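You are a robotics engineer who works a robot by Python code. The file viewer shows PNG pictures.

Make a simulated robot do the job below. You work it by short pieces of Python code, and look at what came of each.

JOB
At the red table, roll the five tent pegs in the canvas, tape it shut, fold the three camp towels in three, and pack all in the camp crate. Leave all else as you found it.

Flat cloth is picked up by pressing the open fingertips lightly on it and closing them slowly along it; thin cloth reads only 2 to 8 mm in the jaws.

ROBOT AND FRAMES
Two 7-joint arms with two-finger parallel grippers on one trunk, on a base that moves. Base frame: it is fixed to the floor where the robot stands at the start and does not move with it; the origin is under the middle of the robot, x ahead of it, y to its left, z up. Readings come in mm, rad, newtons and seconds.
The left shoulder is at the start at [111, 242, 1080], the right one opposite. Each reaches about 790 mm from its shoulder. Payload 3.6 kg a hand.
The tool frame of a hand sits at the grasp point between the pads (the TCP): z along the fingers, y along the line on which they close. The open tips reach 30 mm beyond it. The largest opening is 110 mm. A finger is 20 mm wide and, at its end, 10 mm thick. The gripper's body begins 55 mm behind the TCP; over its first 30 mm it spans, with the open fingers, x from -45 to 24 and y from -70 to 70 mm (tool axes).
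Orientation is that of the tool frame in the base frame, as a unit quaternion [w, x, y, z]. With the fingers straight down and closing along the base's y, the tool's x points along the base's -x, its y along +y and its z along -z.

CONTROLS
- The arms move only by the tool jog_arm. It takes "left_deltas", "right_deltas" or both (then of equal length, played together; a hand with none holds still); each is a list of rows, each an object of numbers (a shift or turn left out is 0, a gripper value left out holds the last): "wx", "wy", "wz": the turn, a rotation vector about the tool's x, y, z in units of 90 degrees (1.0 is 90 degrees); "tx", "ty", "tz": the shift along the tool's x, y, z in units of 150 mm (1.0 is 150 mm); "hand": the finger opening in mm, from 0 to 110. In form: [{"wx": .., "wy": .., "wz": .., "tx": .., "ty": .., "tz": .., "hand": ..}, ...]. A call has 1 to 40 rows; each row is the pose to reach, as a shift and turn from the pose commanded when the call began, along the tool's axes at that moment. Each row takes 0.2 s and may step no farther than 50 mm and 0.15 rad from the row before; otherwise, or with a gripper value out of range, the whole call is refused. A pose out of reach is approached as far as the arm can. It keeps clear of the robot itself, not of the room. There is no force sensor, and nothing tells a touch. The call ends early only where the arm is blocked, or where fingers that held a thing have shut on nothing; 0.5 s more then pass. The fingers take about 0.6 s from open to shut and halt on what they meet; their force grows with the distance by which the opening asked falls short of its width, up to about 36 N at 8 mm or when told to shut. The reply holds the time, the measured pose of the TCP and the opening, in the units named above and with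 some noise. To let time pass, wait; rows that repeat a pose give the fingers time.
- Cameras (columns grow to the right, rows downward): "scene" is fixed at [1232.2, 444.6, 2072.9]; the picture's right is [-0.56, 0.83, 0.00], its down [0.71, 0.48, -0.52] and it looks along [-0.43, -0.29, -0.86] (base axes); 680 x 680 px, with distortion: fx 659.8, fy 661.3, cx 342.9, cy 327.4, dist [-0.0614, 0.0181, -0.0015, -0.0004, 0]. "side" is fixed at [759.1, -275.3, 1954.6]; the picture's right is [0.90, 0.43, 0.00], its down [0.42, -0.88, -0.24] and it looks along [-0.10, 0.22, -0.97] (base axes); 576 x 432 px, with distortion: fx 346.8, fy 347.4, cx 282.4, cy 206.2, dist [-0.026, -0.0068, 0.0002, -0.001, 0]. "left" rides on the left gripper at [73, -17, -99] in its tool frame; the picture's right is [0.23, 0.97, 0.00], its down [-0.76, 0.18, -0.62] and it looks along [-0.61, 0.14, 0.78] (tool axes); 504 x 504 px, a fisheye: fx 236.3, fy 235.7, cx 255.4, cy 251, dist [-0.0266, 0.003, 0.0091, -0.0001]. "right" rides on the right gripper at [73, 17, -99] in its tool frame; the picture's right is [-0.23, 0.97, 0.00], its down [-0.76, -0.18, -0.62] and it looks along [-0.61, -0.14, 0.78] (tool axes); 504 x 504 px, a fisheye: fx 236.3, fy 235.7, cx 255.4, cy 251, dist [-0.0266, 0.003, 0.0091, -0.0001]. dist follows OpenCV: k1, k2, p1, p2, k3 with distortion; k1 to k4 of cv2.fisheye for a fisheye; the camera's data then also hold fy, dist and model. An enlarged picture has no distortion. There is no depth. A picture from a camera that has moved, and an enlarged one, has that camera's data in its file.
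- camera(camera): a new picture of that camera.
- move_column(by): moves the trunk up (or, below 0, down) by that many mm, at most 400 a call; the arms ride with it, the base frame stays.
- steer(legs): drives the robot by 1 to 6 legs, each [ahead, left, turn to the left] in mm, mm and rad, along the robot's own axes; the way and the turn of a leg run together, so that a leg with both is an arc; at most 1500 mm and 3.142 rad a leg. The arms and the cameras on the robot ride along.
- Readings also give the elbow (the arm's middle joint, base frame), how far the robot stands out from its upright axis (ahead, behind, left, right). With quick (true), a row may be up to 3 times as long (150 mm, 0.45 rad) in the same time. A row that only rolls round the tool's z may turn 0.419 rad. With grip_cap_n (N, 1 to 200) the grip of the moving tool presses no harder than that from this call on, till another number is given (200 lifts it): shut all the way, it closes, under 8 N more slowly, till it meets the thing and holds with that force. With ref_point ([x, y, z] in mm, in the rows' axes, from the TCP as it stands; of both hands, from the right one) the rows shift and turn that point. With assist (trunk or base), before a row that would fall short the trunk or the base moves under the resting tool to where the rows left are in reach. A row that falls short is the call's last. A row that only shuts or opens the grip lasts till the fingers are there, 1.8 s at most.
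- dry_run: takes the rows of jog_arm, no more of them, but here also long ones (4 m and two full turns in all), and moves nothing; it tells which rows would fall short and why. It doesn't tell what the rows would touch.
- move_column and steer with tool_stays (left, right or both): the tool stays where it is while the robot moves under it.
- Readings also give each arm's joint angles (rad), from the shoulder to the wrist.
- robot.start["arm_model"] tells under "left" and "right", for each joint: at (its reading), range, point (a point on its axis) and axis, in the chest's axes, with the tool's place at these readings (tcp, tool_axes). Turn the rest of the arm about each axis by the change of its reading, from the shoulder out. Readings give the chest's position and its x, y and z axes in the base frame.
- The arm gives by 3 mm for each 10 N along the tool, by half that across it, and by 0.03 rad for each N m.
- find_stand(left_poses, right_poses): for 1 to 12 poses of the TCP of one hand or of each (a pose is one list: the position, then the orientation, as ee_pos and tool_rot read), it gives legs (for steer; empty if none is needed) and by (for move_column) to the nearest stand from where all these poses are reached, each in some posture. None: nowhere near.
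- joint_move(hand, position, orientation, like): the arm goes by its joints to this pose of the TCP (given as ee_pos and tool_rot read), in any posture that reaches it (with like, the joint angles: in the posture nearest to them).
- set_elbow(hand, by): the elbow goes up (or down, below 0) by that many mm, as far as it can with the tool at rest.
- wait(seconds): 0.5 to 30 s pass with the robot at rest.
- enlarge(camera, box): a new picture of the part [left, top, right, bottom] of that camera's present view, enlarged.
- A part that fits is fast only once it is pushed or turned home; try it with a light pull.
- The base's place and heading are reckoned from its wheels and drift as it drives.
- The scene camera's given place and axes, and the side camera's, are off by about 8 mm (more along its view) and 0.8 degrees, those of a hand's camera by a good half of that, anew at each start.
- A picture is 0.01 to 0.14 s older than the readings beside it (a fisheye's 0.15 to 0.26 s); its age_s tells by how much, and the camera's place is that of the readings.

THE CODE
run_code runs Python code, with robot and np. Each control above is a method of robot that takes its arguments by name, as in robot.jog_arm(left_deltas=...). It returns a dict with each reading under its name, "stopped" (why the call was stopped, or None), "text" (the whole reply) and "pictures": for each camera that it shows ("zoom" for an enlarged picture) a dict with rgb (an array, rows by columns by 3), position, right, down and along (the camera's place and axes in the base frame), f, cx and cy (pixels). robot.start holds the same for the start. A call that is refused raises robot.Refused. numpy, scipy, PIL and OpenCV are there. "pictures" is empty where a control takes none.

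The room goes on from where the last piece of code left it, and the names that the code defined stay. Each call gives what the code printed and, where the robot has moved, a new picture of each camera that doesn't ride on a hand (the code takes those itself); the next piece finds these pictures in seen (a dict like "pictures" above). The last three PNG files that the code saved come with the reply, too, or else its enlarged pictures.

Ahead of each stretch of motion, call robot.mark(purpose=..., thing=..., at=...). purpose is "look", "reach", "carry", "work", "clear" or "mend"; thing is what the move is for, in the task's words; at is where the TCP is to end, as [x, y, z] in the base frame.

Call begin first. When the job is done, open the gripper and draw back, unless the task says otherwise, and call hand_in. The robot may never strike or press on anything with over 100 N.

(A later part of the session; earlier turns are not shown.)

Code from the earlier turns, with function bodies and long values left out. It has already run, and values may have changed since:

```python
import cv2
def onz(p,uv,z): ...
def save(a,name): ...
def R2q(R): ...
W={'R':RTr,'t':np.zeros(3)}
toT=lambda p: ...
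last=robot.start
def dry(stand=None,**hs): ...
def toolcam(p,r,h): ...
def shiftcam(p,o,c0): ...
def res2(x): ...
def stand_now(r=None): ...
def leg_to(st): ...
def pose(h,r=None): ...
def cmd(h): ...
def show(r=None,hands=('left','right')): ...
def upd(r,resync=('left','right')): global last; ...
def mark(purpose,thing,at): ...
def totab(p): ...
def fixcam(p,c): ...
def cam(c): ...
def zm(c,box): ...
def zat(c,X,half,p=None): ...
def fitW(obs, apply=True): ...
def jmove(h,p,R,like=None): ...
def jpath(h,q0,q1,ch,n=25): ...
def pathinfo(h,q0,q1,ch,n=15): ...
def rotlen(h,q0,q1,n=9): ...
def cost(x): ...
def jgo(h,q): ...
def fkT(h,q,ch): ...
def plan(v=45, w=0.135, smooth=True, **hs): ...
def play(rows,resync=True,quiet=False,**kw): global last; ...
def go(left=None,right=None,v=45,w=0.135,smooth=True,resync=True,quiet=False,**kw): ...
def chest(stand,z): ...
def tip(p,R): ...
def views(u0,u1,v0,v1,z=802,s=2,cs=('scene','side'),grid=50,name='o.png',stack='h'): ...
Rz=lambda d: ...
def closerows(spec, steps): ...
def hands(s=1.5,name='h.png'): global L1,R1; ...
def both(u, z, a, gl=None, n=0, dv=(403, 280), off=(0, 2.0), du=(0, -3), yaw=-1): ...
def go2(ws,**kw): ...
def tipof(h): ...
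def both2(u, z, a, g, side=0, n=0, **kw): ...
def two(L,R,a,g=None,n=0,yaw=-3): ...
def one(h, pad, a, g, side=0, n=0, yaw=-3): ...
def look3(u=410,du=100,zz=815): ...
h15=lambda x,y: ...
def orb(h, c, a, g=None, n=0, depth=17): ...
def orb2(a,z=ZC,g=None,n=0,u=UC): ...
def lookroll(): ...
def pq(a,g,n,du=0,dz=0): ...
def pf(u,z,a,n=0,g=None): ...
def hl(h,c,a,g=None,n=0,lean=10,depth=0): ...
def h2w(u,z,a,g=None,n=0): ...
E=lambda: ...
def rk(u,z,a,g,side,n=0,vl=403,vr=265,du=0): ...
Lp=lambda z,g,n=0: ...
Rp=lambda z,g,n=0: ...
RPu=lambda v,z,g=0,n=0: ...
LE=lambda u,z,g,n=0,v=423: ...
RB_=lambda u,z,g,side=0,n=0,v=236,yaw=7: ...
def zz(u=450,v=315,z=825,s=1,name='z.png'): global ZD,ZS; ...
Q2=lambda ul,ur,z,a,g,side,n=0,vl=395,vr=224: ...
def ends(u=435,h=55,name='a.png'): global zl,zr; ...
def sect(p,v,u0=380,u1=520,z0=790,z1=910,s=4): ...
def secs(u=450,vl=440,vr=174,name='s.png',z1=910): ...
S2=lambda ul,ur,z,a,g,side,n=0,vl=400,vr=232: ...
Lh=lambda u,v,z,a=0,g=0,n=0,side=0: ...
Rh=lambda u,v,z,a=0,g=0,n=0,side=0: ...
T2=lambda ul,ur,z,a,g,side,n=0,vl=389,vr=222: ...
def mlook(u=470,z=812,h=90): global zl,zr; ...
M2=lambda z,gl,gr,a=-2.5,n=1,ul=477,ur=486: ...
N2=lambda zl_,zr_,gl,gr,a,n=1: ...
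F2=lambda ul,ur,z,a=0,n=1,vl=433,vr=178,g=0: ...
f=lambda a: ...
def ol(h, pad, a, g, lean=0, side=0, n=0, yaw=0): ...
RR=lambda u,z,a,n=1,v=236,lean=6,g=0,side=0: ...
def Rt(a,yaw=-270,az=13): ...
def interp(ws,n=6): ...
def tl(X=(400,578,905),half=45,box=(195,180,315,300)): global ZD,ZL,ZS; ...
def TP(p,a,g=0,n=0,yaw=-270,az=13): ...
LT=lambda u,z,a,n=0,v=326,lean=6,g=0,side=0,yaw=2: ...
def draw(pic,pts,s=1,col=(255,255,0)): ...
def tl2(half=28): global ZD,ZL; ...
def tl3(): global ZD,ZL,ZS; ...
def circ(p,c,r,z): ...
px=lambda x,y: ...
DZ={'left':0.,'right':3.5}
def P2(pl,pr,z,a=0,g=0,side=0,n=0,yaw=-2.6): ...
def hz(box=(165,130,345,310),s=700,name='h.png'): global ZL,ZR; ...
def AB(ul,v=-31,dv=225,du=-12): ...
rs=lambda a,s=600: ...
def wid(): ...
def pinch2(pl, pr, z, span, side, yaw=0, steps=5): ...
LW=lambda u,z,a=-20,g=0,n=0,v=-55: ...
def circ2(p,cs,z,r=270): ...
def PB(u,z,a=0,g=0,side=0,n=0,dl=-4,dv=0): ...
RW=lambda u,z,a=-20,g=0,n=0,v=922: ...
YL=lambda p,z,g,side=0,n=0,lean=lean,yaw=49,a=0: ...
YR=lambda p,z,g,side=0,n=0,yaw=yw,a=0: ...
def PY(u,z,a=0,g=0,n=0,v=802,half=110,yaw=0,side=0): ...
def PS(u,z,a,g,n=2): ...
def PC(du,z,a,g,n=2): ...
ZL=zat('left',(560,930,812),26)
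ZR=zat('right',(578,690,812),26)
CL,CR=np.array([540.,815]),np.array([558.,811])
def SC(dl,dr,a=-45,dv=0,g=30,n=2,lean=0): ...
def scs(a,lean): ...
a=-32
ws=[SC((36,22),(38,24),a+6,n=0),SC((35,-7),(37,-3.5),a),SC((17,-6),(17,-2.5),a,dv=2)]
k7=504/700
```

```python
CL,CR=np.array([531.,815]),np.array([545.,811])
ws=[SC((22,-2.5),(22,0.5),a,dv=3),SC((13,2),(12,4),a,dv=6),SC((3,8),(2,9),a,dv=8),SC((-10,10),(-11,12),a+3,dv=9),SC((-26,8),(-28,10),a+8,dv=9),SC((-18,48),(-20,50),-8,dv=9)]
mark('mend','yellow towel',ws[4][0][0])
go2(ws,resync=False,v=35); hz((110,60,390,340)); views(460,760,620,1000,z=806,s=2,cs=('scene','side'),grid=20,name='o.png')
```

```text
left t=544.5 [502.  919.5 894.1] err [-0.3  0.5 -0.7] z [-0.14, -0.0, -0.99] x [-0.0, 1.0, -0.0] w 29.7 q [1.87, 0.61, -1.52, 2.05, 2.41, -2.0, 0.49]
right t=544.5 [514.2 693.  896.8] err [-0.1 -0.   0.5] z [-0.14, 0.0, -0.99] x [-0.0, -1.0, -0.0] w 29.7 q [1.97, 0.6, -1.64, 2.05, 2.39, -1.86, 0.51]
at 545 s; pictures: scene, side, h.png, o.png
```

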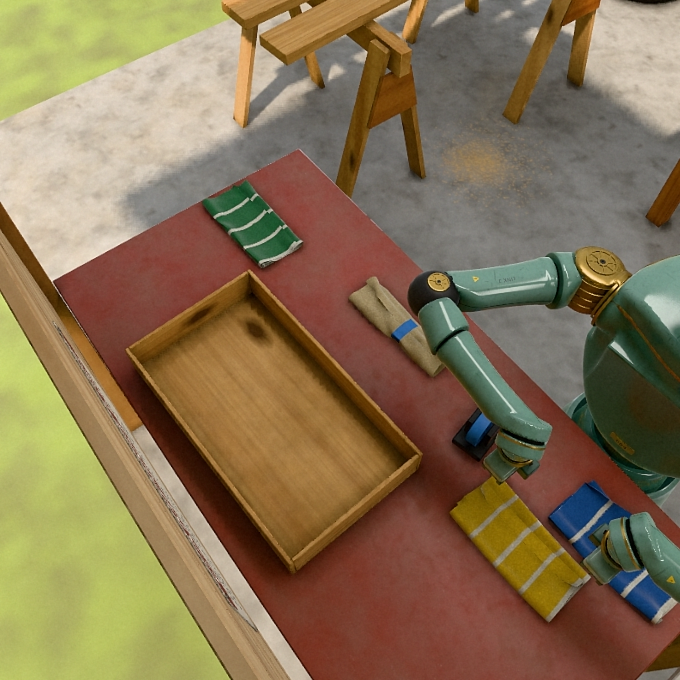

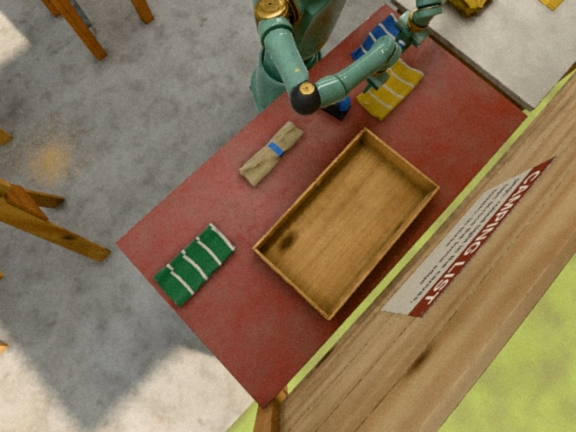

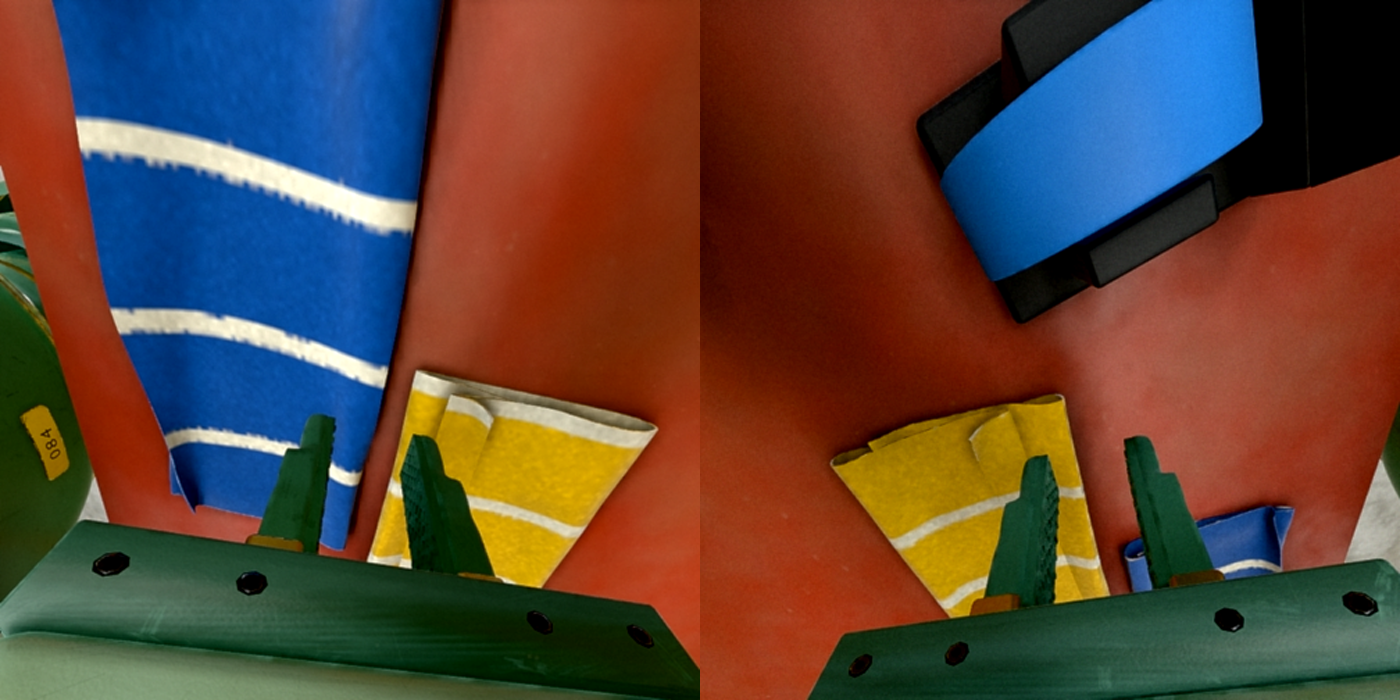

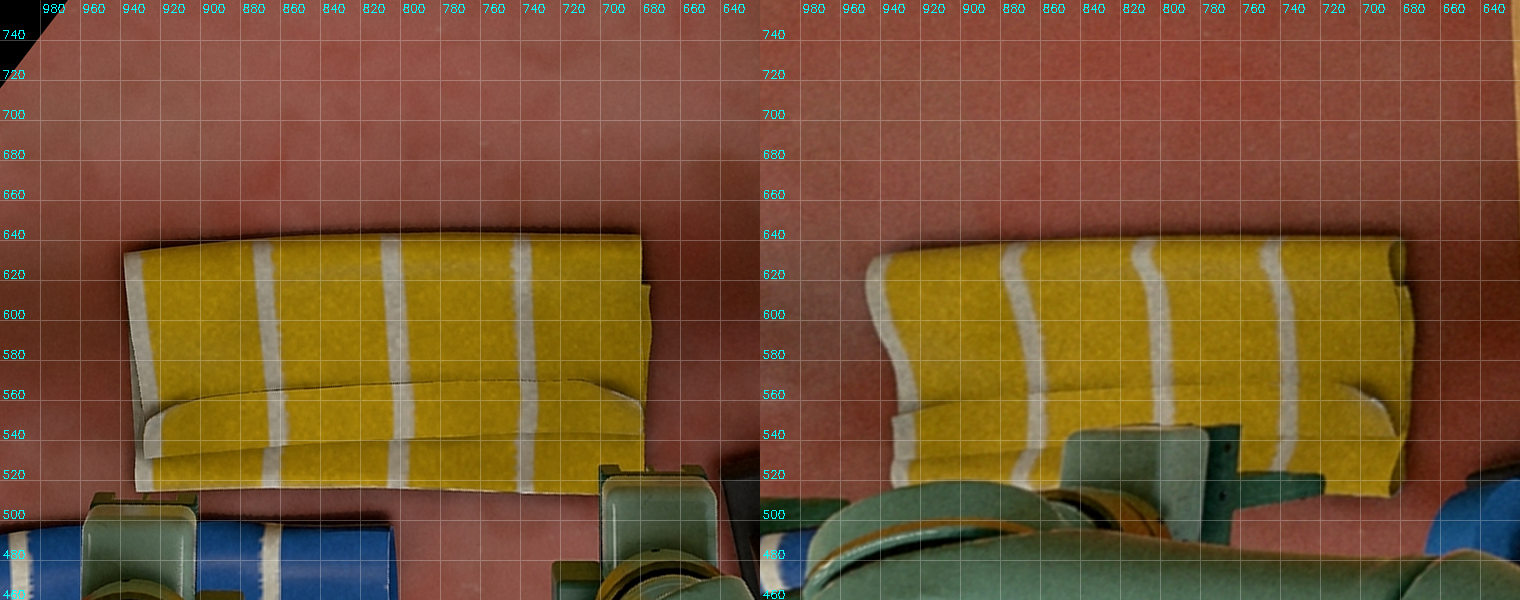

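```python
wl_,wr_=np.array([634.,920]),np.array([642.,702]); sp=56
def PW(g,z,a,n=1): return P2(wl_,wr_,z,a,g,1,n,1.5)
ws=[P2(wl_-[15,0],wr_-[15,0],850,-4,sp,1,0,1.5),PW(sp,815,-4.5,2),PW(sp,(798.6,799.4),-4.5,3)]
t=dry(left=[w[0] for w in ws],right=[w[1] for w in ws])['text']; print(t); assert t.startswith('every')
mark('reach','yellow towel',ws[-1][0][0])
go2(ws,resync=False,quiet=True); e=E(); print(e); hz((130,120,370,360),name='a.png')
```

```text
every row is in reach
[0.3, 1.1]
at 547 s; pictures: scene, side, a.png
```

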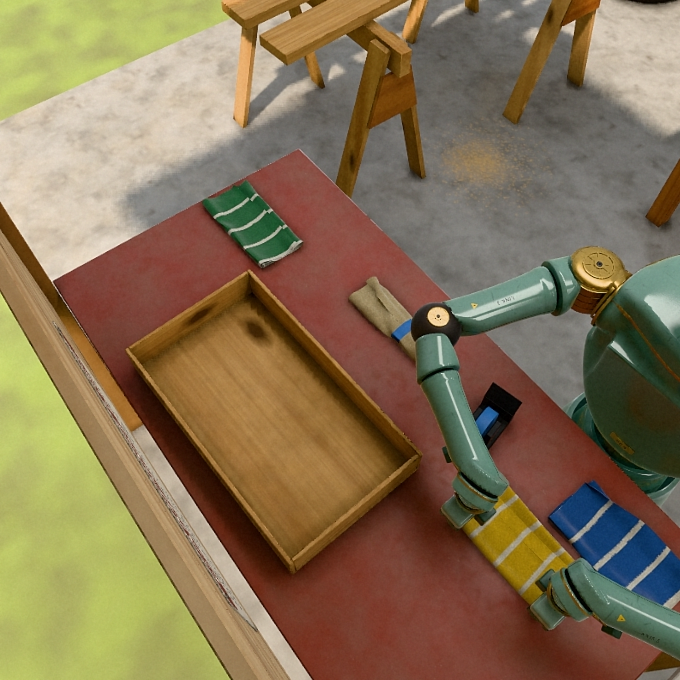

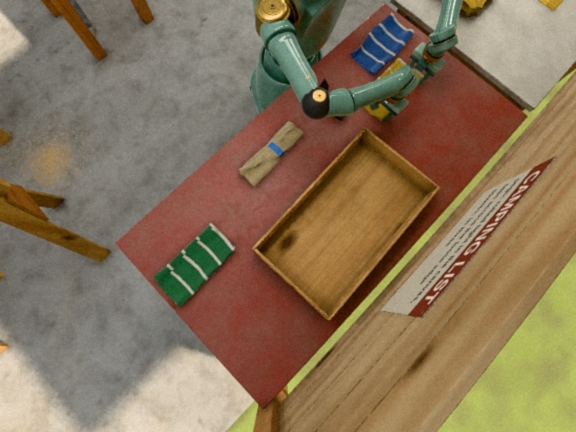

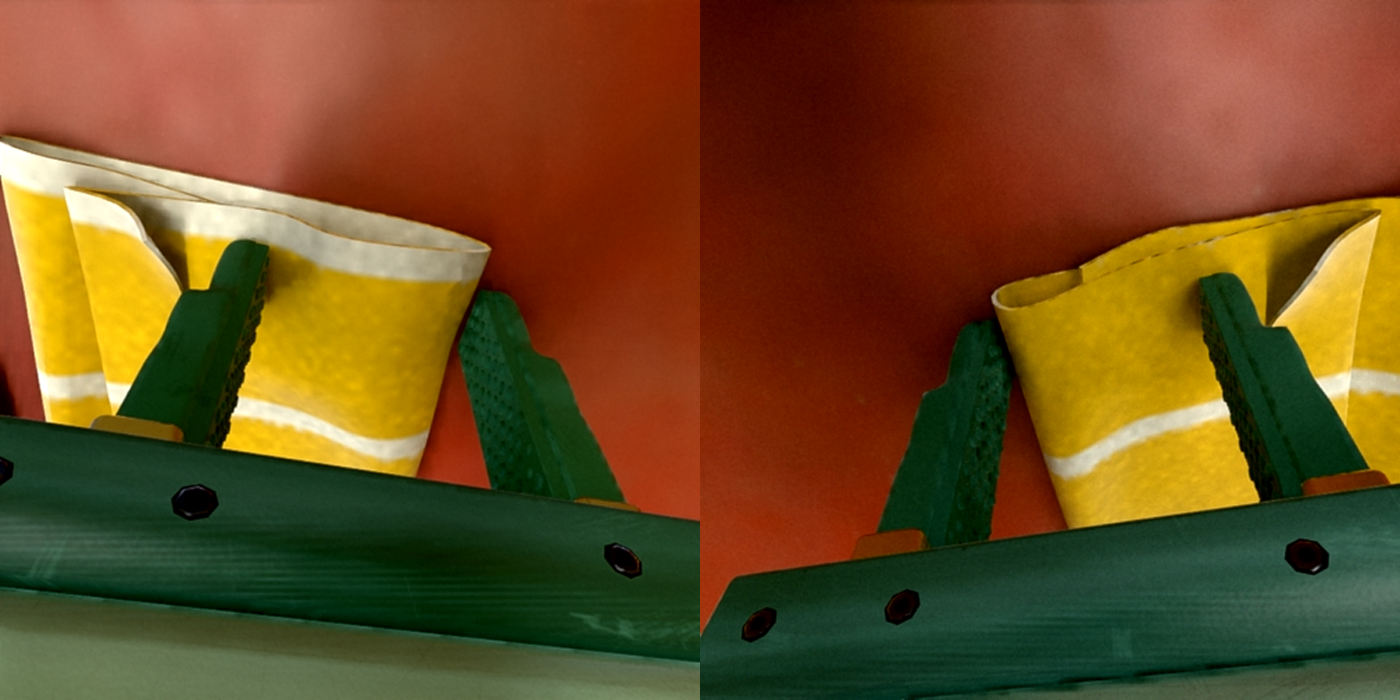

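```python
def zz2(dz): return (797.8+dz,799.3+dz)
mark('carry','yellow towel',PW(0,830,0)[0][0])
go2([PW(56,zz2(0),-4.5),PW(47,zz2(0),-5),PW(38,zz2(0.1),-6),PW(29,zz2(0.3),-7.5),PW(20,zz2(0.8),-9),PW(10,zz2(2),-9),PW(0,zz2(3.3),-6,3)],resync=False,smooth=False,quiet=True); print(wid(),E())
hz((150,130,350,330),name='a.png')
if min(wid())>2:
    go2([PW(0,826,-4,2)],resync=False,quiet=True); print(wid()); hz((130,110,370,350))
    ZD=zat('side',(620,810,815),34); save(ZD['rgb'],'b.png')
```

```text
[4.6, 4.3] [2.7, 2.2]
[4.6, 4.0]
at 550 s; pictures: scene, side, a.png, h.png, b.png
```

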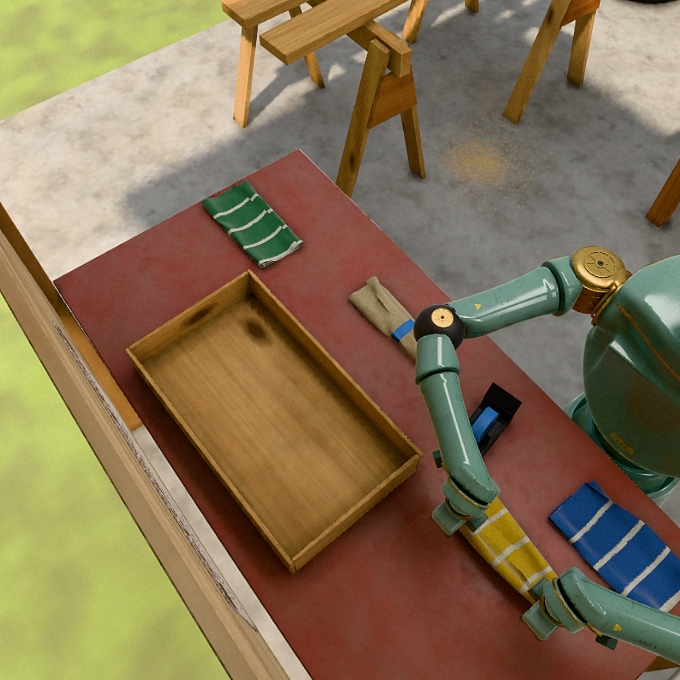

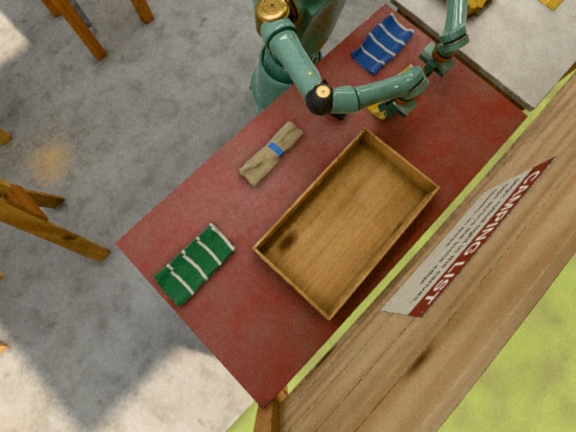

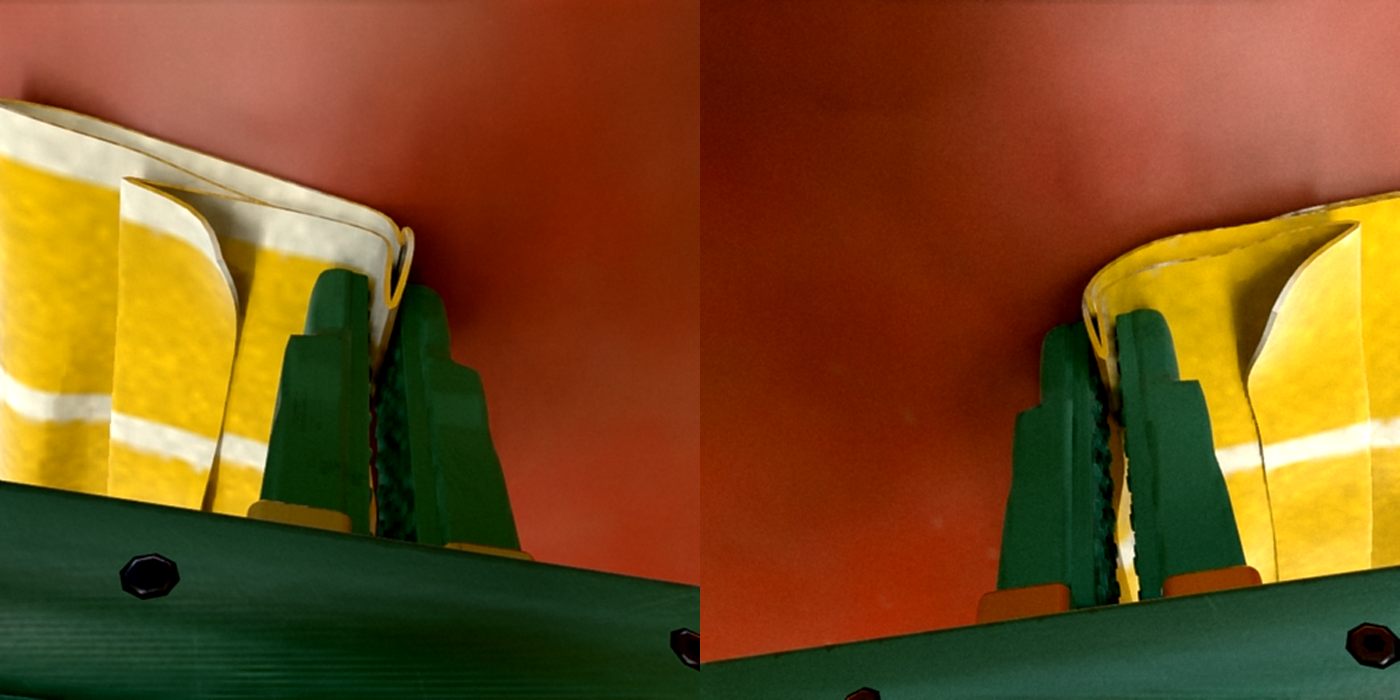

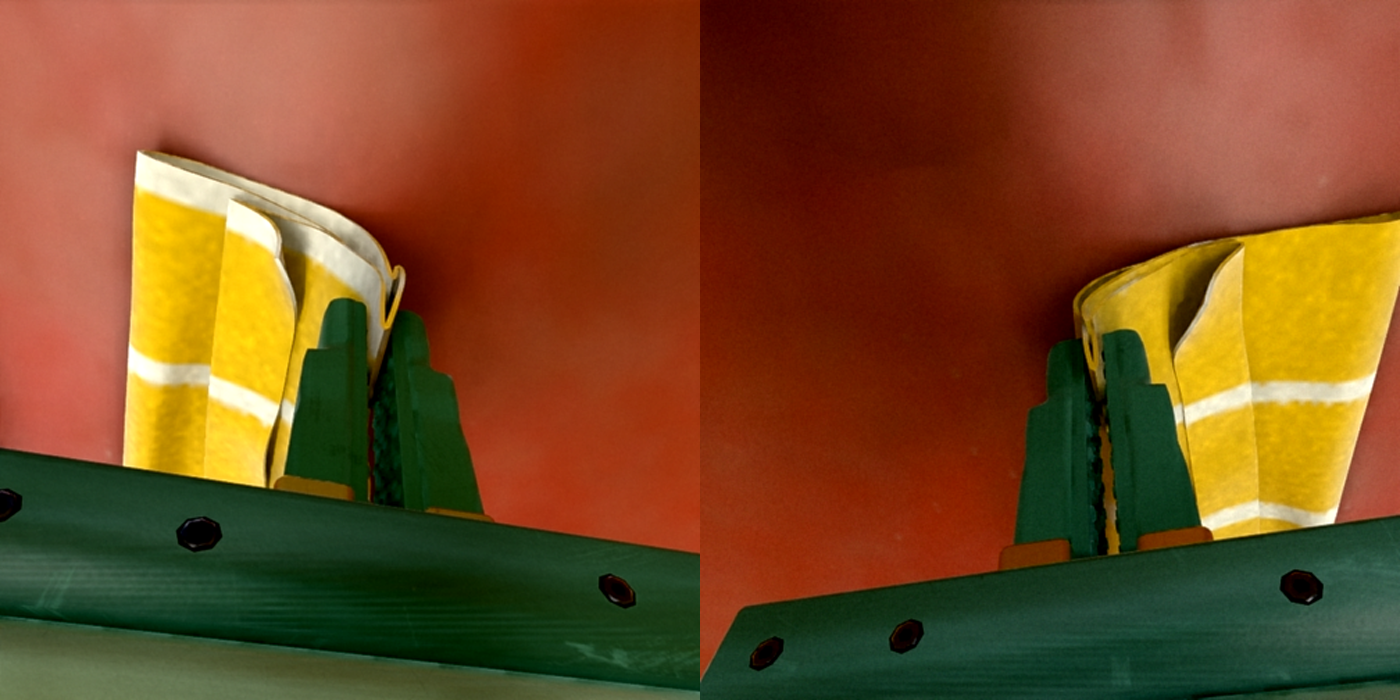

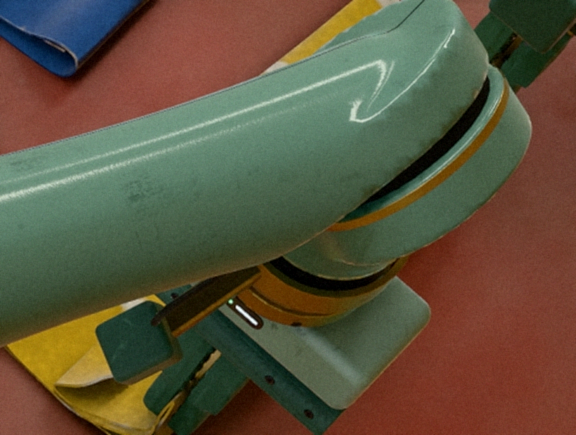

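```python
def PV(u,z,a=0,g=0,n=0,v=811,half=109,yaw=1.5,side=0): return PY(u,z,a,g,n,v,half,yaw,side)
ws=[PV(632,880,0),PV(660,950,6),PV(690,1015,12)]
mark('carry','yellow towel',(740,430,850))
go2(ws,resync=False,v=36); hz((110,110,390,390)); ZS=zat('scene',(690,810,970),90); ZD=zat('side',(690,810,970),60); save(np.hstack([rs(ZS['rgb'],600),rs(ZD['rgb'],600)]),'a.png')
views(600,1000,0,620,z=810,s=1.3,cs=('scene','side'),grid=50,name='o.png')
```

```text
left t=551.9 [ 680.7  920.2 1044.3] err [-0.2  0.4 -0. ] z [0.21, 0.01, -0.98] x [-0.02, 1.0, 0.0] w 4.6 q [2.09, 0.38, -1.4, 1.39, 2.34, -2.18, 0.18]
right t=551.9 [ 686.5  701.4 1048.4] err [-0.1 -0.4  0.6] z [0.21, 0.01, -0.98] x [0.03, -1.0, -0.0] w 4.0 q [2.18, 0.41, -1.53, 1.41, 2.38, -2.08, 0.17]
at 553 s; pictures: scene, side, h.png, a.png, o.png
```

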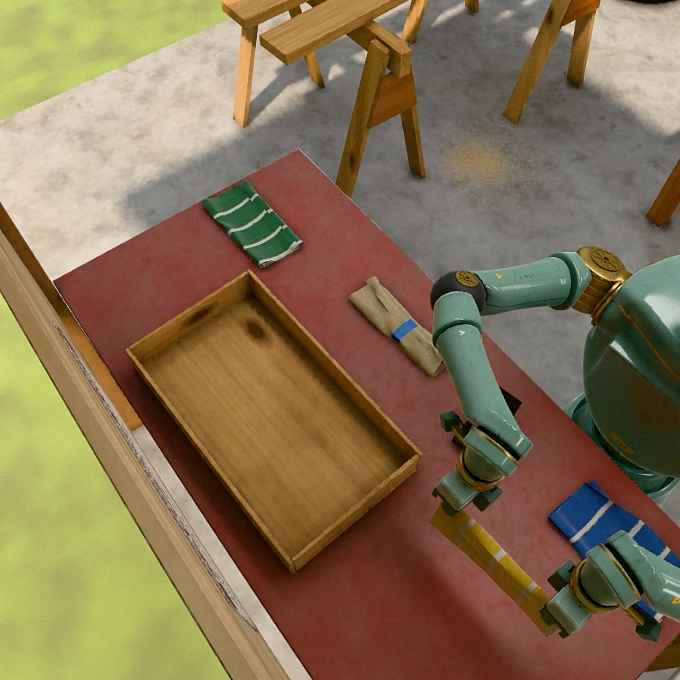

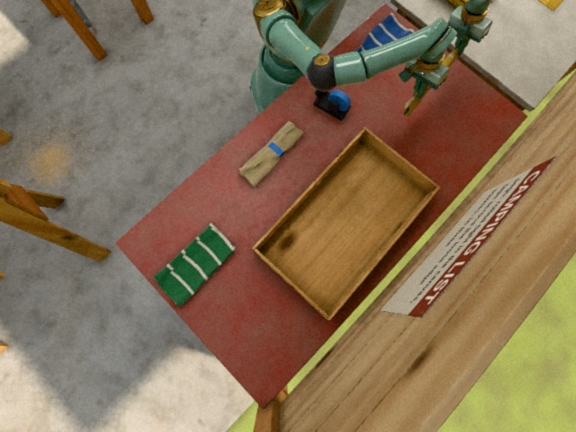

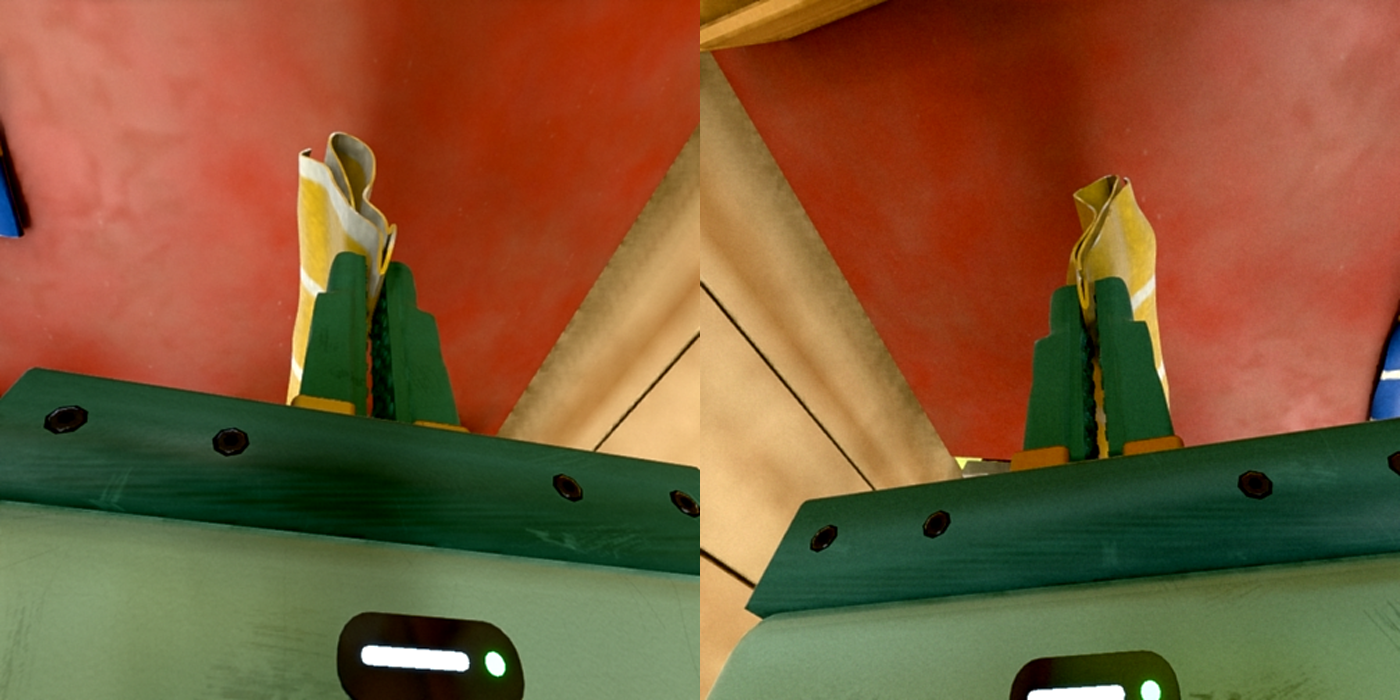

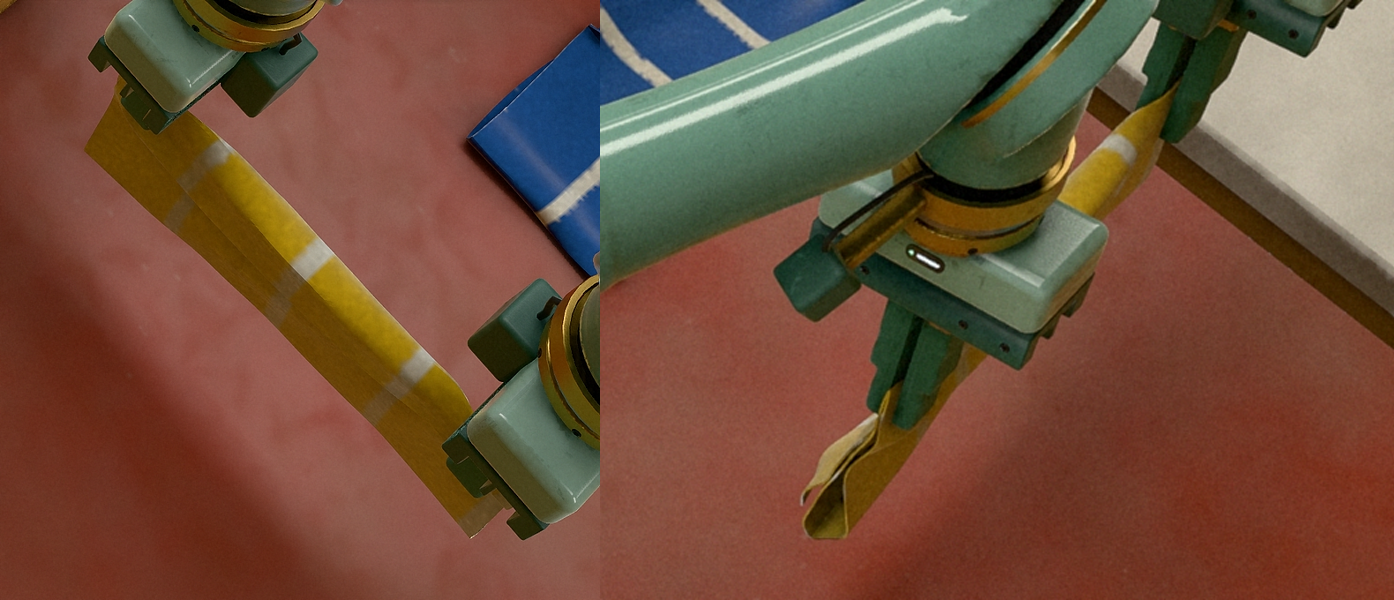

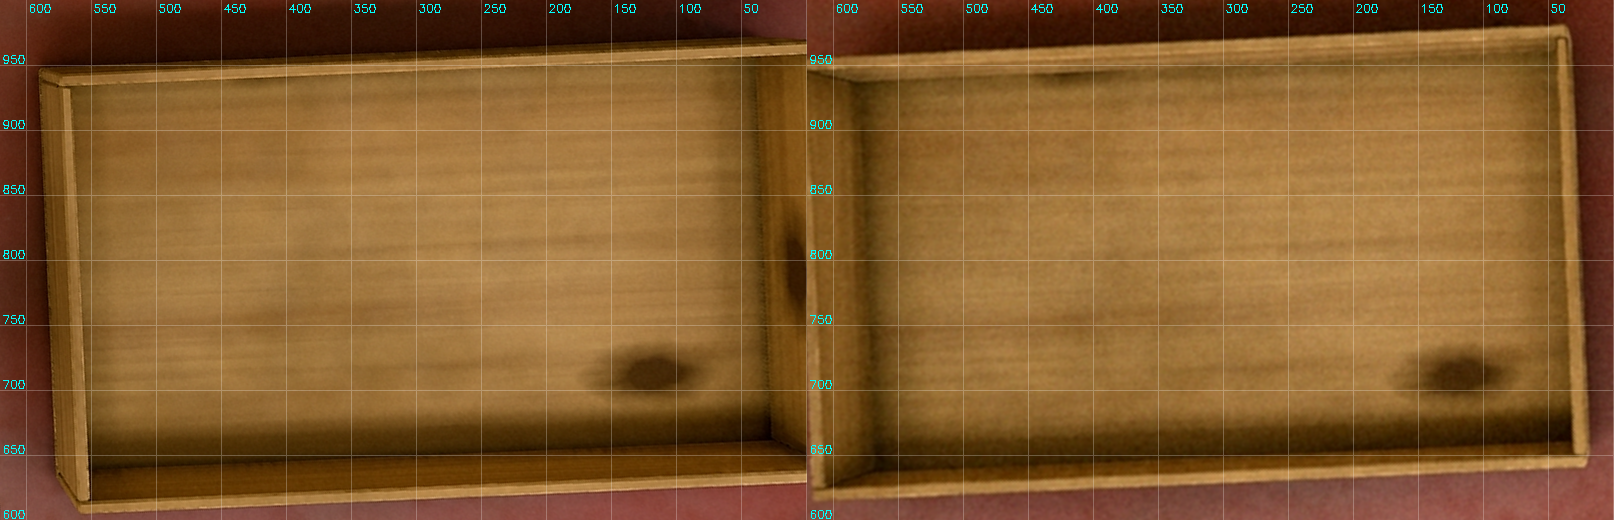

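```python
show()
print(wid(), stand_now())
```

```text
left t=551.9 [ 680.7  920.2 1044.3] err [-0.2  0.4 -0. ] z [0.21, 0.01, -0.98] x [-0.02, 1.0, 0.0] w 4.6 q [2.09, 0.38, -1.4, 1.39, 2.34, -2.18, 0.18]
right t=551.9 [ 686.5  701.4 1048.4] err [-0.1 -0.4  0.6] z [0.21, 0.01, -0.98] x [0.03, -1.0, -0.0] w 4.0 q [2.18, 0.41, -1.53, 1.41, 2.38, -2.08, 0.17]
[4.6, 4.0] [ 79.  785.7   2.9]
at 553 s; pictures: none, as the robot has not moved
```

```python
sc=cam('scene'); sd=cam('side')
save(rs(f(sc['rgb']),1200) if False else cv2.resize(sc['rgb'],None,fx=1.7,fy=1.7,interpolation=cv2.INTER_CUBIC),'s.png')
views(300,1030,-300,1100,z=809,s=1.0,grid=100,name='o.png',stack='v')
hands()
print(DZ, W)
```

```text
{'left': 0.0, 'right': 3.5} {'R': Rotation.from_matrix(array([[ 0.9,  0.3,  0. ],
                            [-0.3,  0.9, -0. ],
                            [-0. ,  0. ,  1. ]])), 't': array([-0.2,  3.8,  0. ])}
at 553 s; pictures: s.png, o.png, h.png
```

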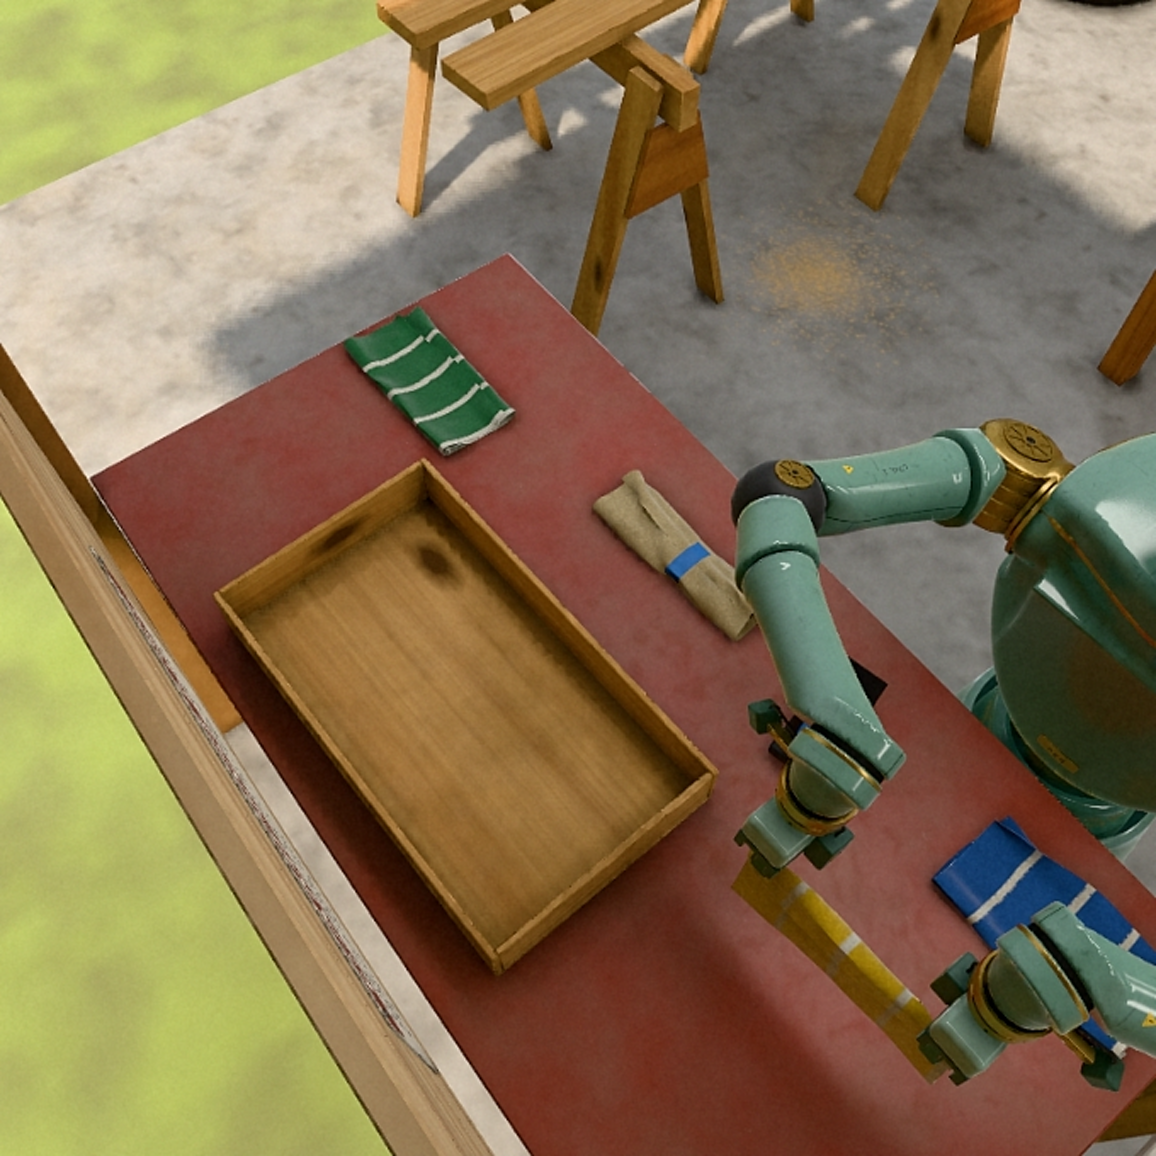

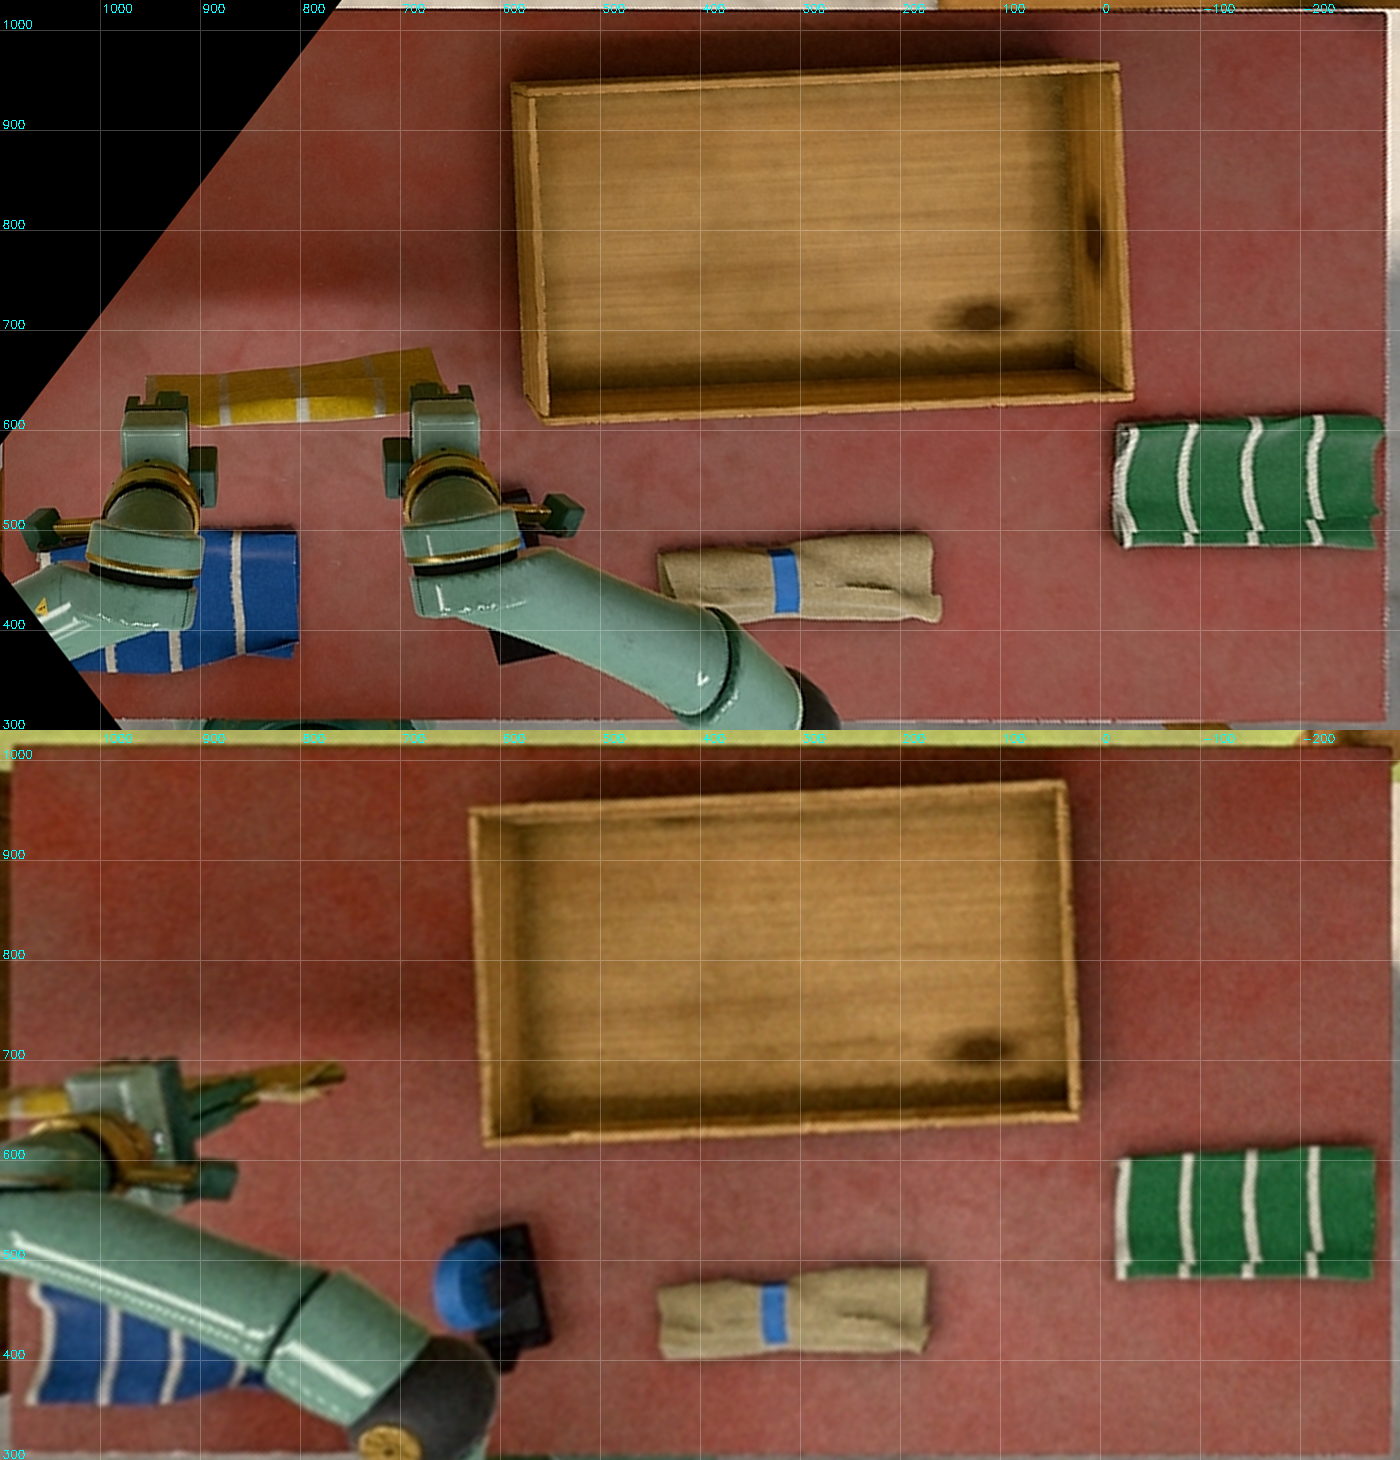

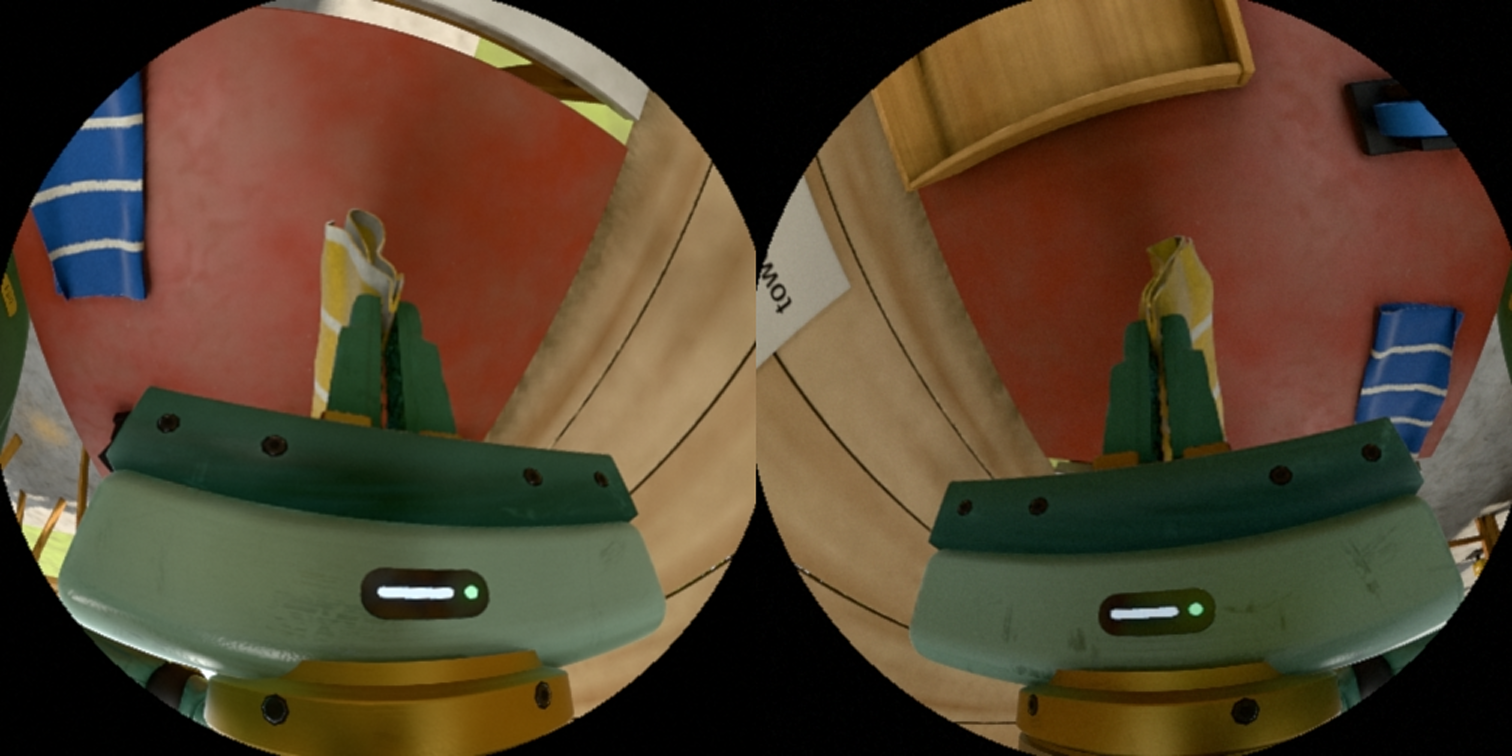

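```python
print(last['text'][:1500])
st=(79,408,2.9)
for u,z,a in [(668,900,4),(700,865,3),(740,818,2),(760,815,0),(770,815,3)]:
    w=PY(u,z,a,0,0,v=430+(u-720)*0.042,half=109,yaw=2.4)
    print(u,z,a,dry(stand=st,left=[w[0]],right=[w[1]])['text'][:150])
```

```text
time: 551.9
left_ee_pos: [947.7, 645.5, 1044.3]
left_tool_rot: [0.085, 0.805, 0.583, 0.064]
left_width: 4.6
left_joint angles: [2.093, 0.38, -1.403, 1.388, 2.335, -2.182, 0.176]
left_elbow: [818.0, 917.9, 1142.9]
right_ee_pos: [880.5, 437.2, 1048.4]
right_tool_rot: [0.062, -0.585, 0.804, -0.083]
right_width: 4.0
right_joint angles: [2.183, 0.407, -1.527, 1.41, 2.377, -2.08, 0.171]
right_elbow: [619.1, 278.9, 1164.1]
left joints allow a turn about the tool's z of: [3.665, -3.491]
right joints allow a turn about the tool's z of: [3.491, -3.665]
trunk travel left (down, up): [-182.0, 581.0]
robot x, y, heading: [335.5, 718.6, -0.288]
stands out: [650.0, 320.0, 400.0, 400.0]
chest position: [428.6, 688.1, 1069.6]
chest axes: [[0.9226, -0.2731, -0.2725], [0.2839, 0.9589, 0.0001], [0.2612, -0.0775, 0.9622]]
668 900 4 every row is in reach
700 865 3 every row is in reach
740 818 2 every row is in reach
760 815 0 every row is in reach
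770 815 3 every row is in reach
at 553 s; pictures: scene, side
```

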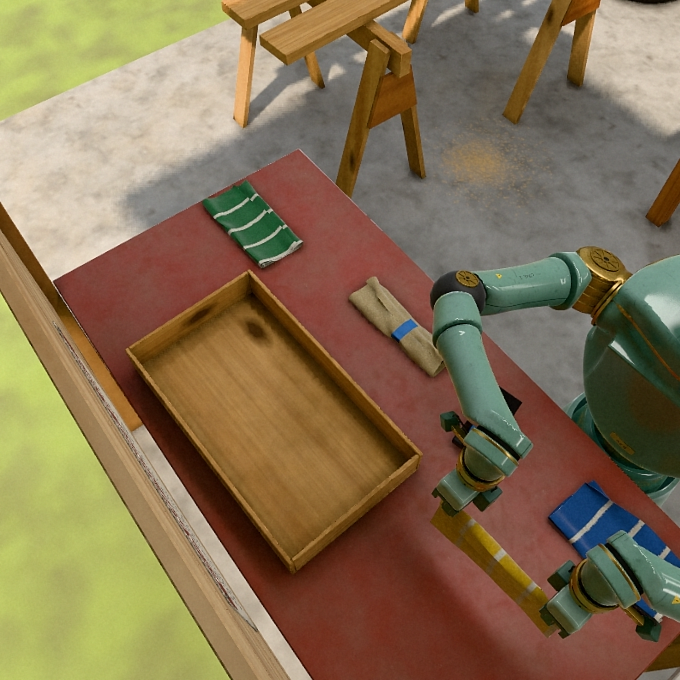

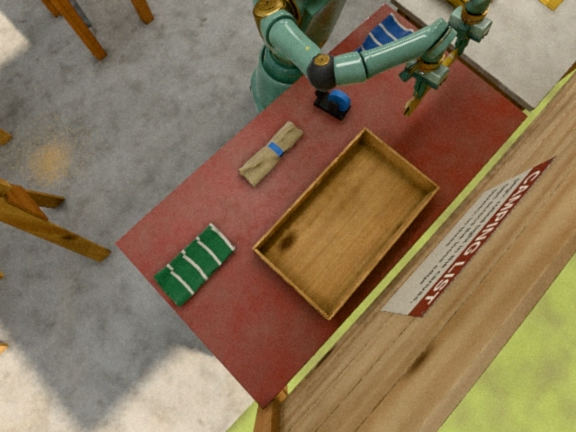

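```python
mark('carry','yellow camp towel',(690,432,1045))
upd(robot.steer(legs=[leg_to((79,406,2.9))]))
print(stand_now(), last.get('stopped')); show(); print(wid())
hands()
views(560,1000,200,700,z=885,s=1.6,grid=50)
```

```text
[ 75.4 415.    2.6] None
left t=555.5 [ 680.4  547.8 1043.7] err [0. 0. 0.] z [0.21, 0.0, -0.98] x [-0.02, 1.0, 0.0] w 4.6 q [2.09, 0.38, -1.4, 1.39, 2.34, -2.18, 0.18]
right t=555.5 [ 685.4  329.1 1047.8] err [0. 0. 0.] z [0.21, 0.0, -0.98] x [0.02, -1.0, -0.0] w 4.0 q [2.18, 0.4, -1.53, 1.41, 2.38, -2.08, 0.17]
[4.6, 4.0]
at 556 s; pictures: scene, side, h.png, o.png
```

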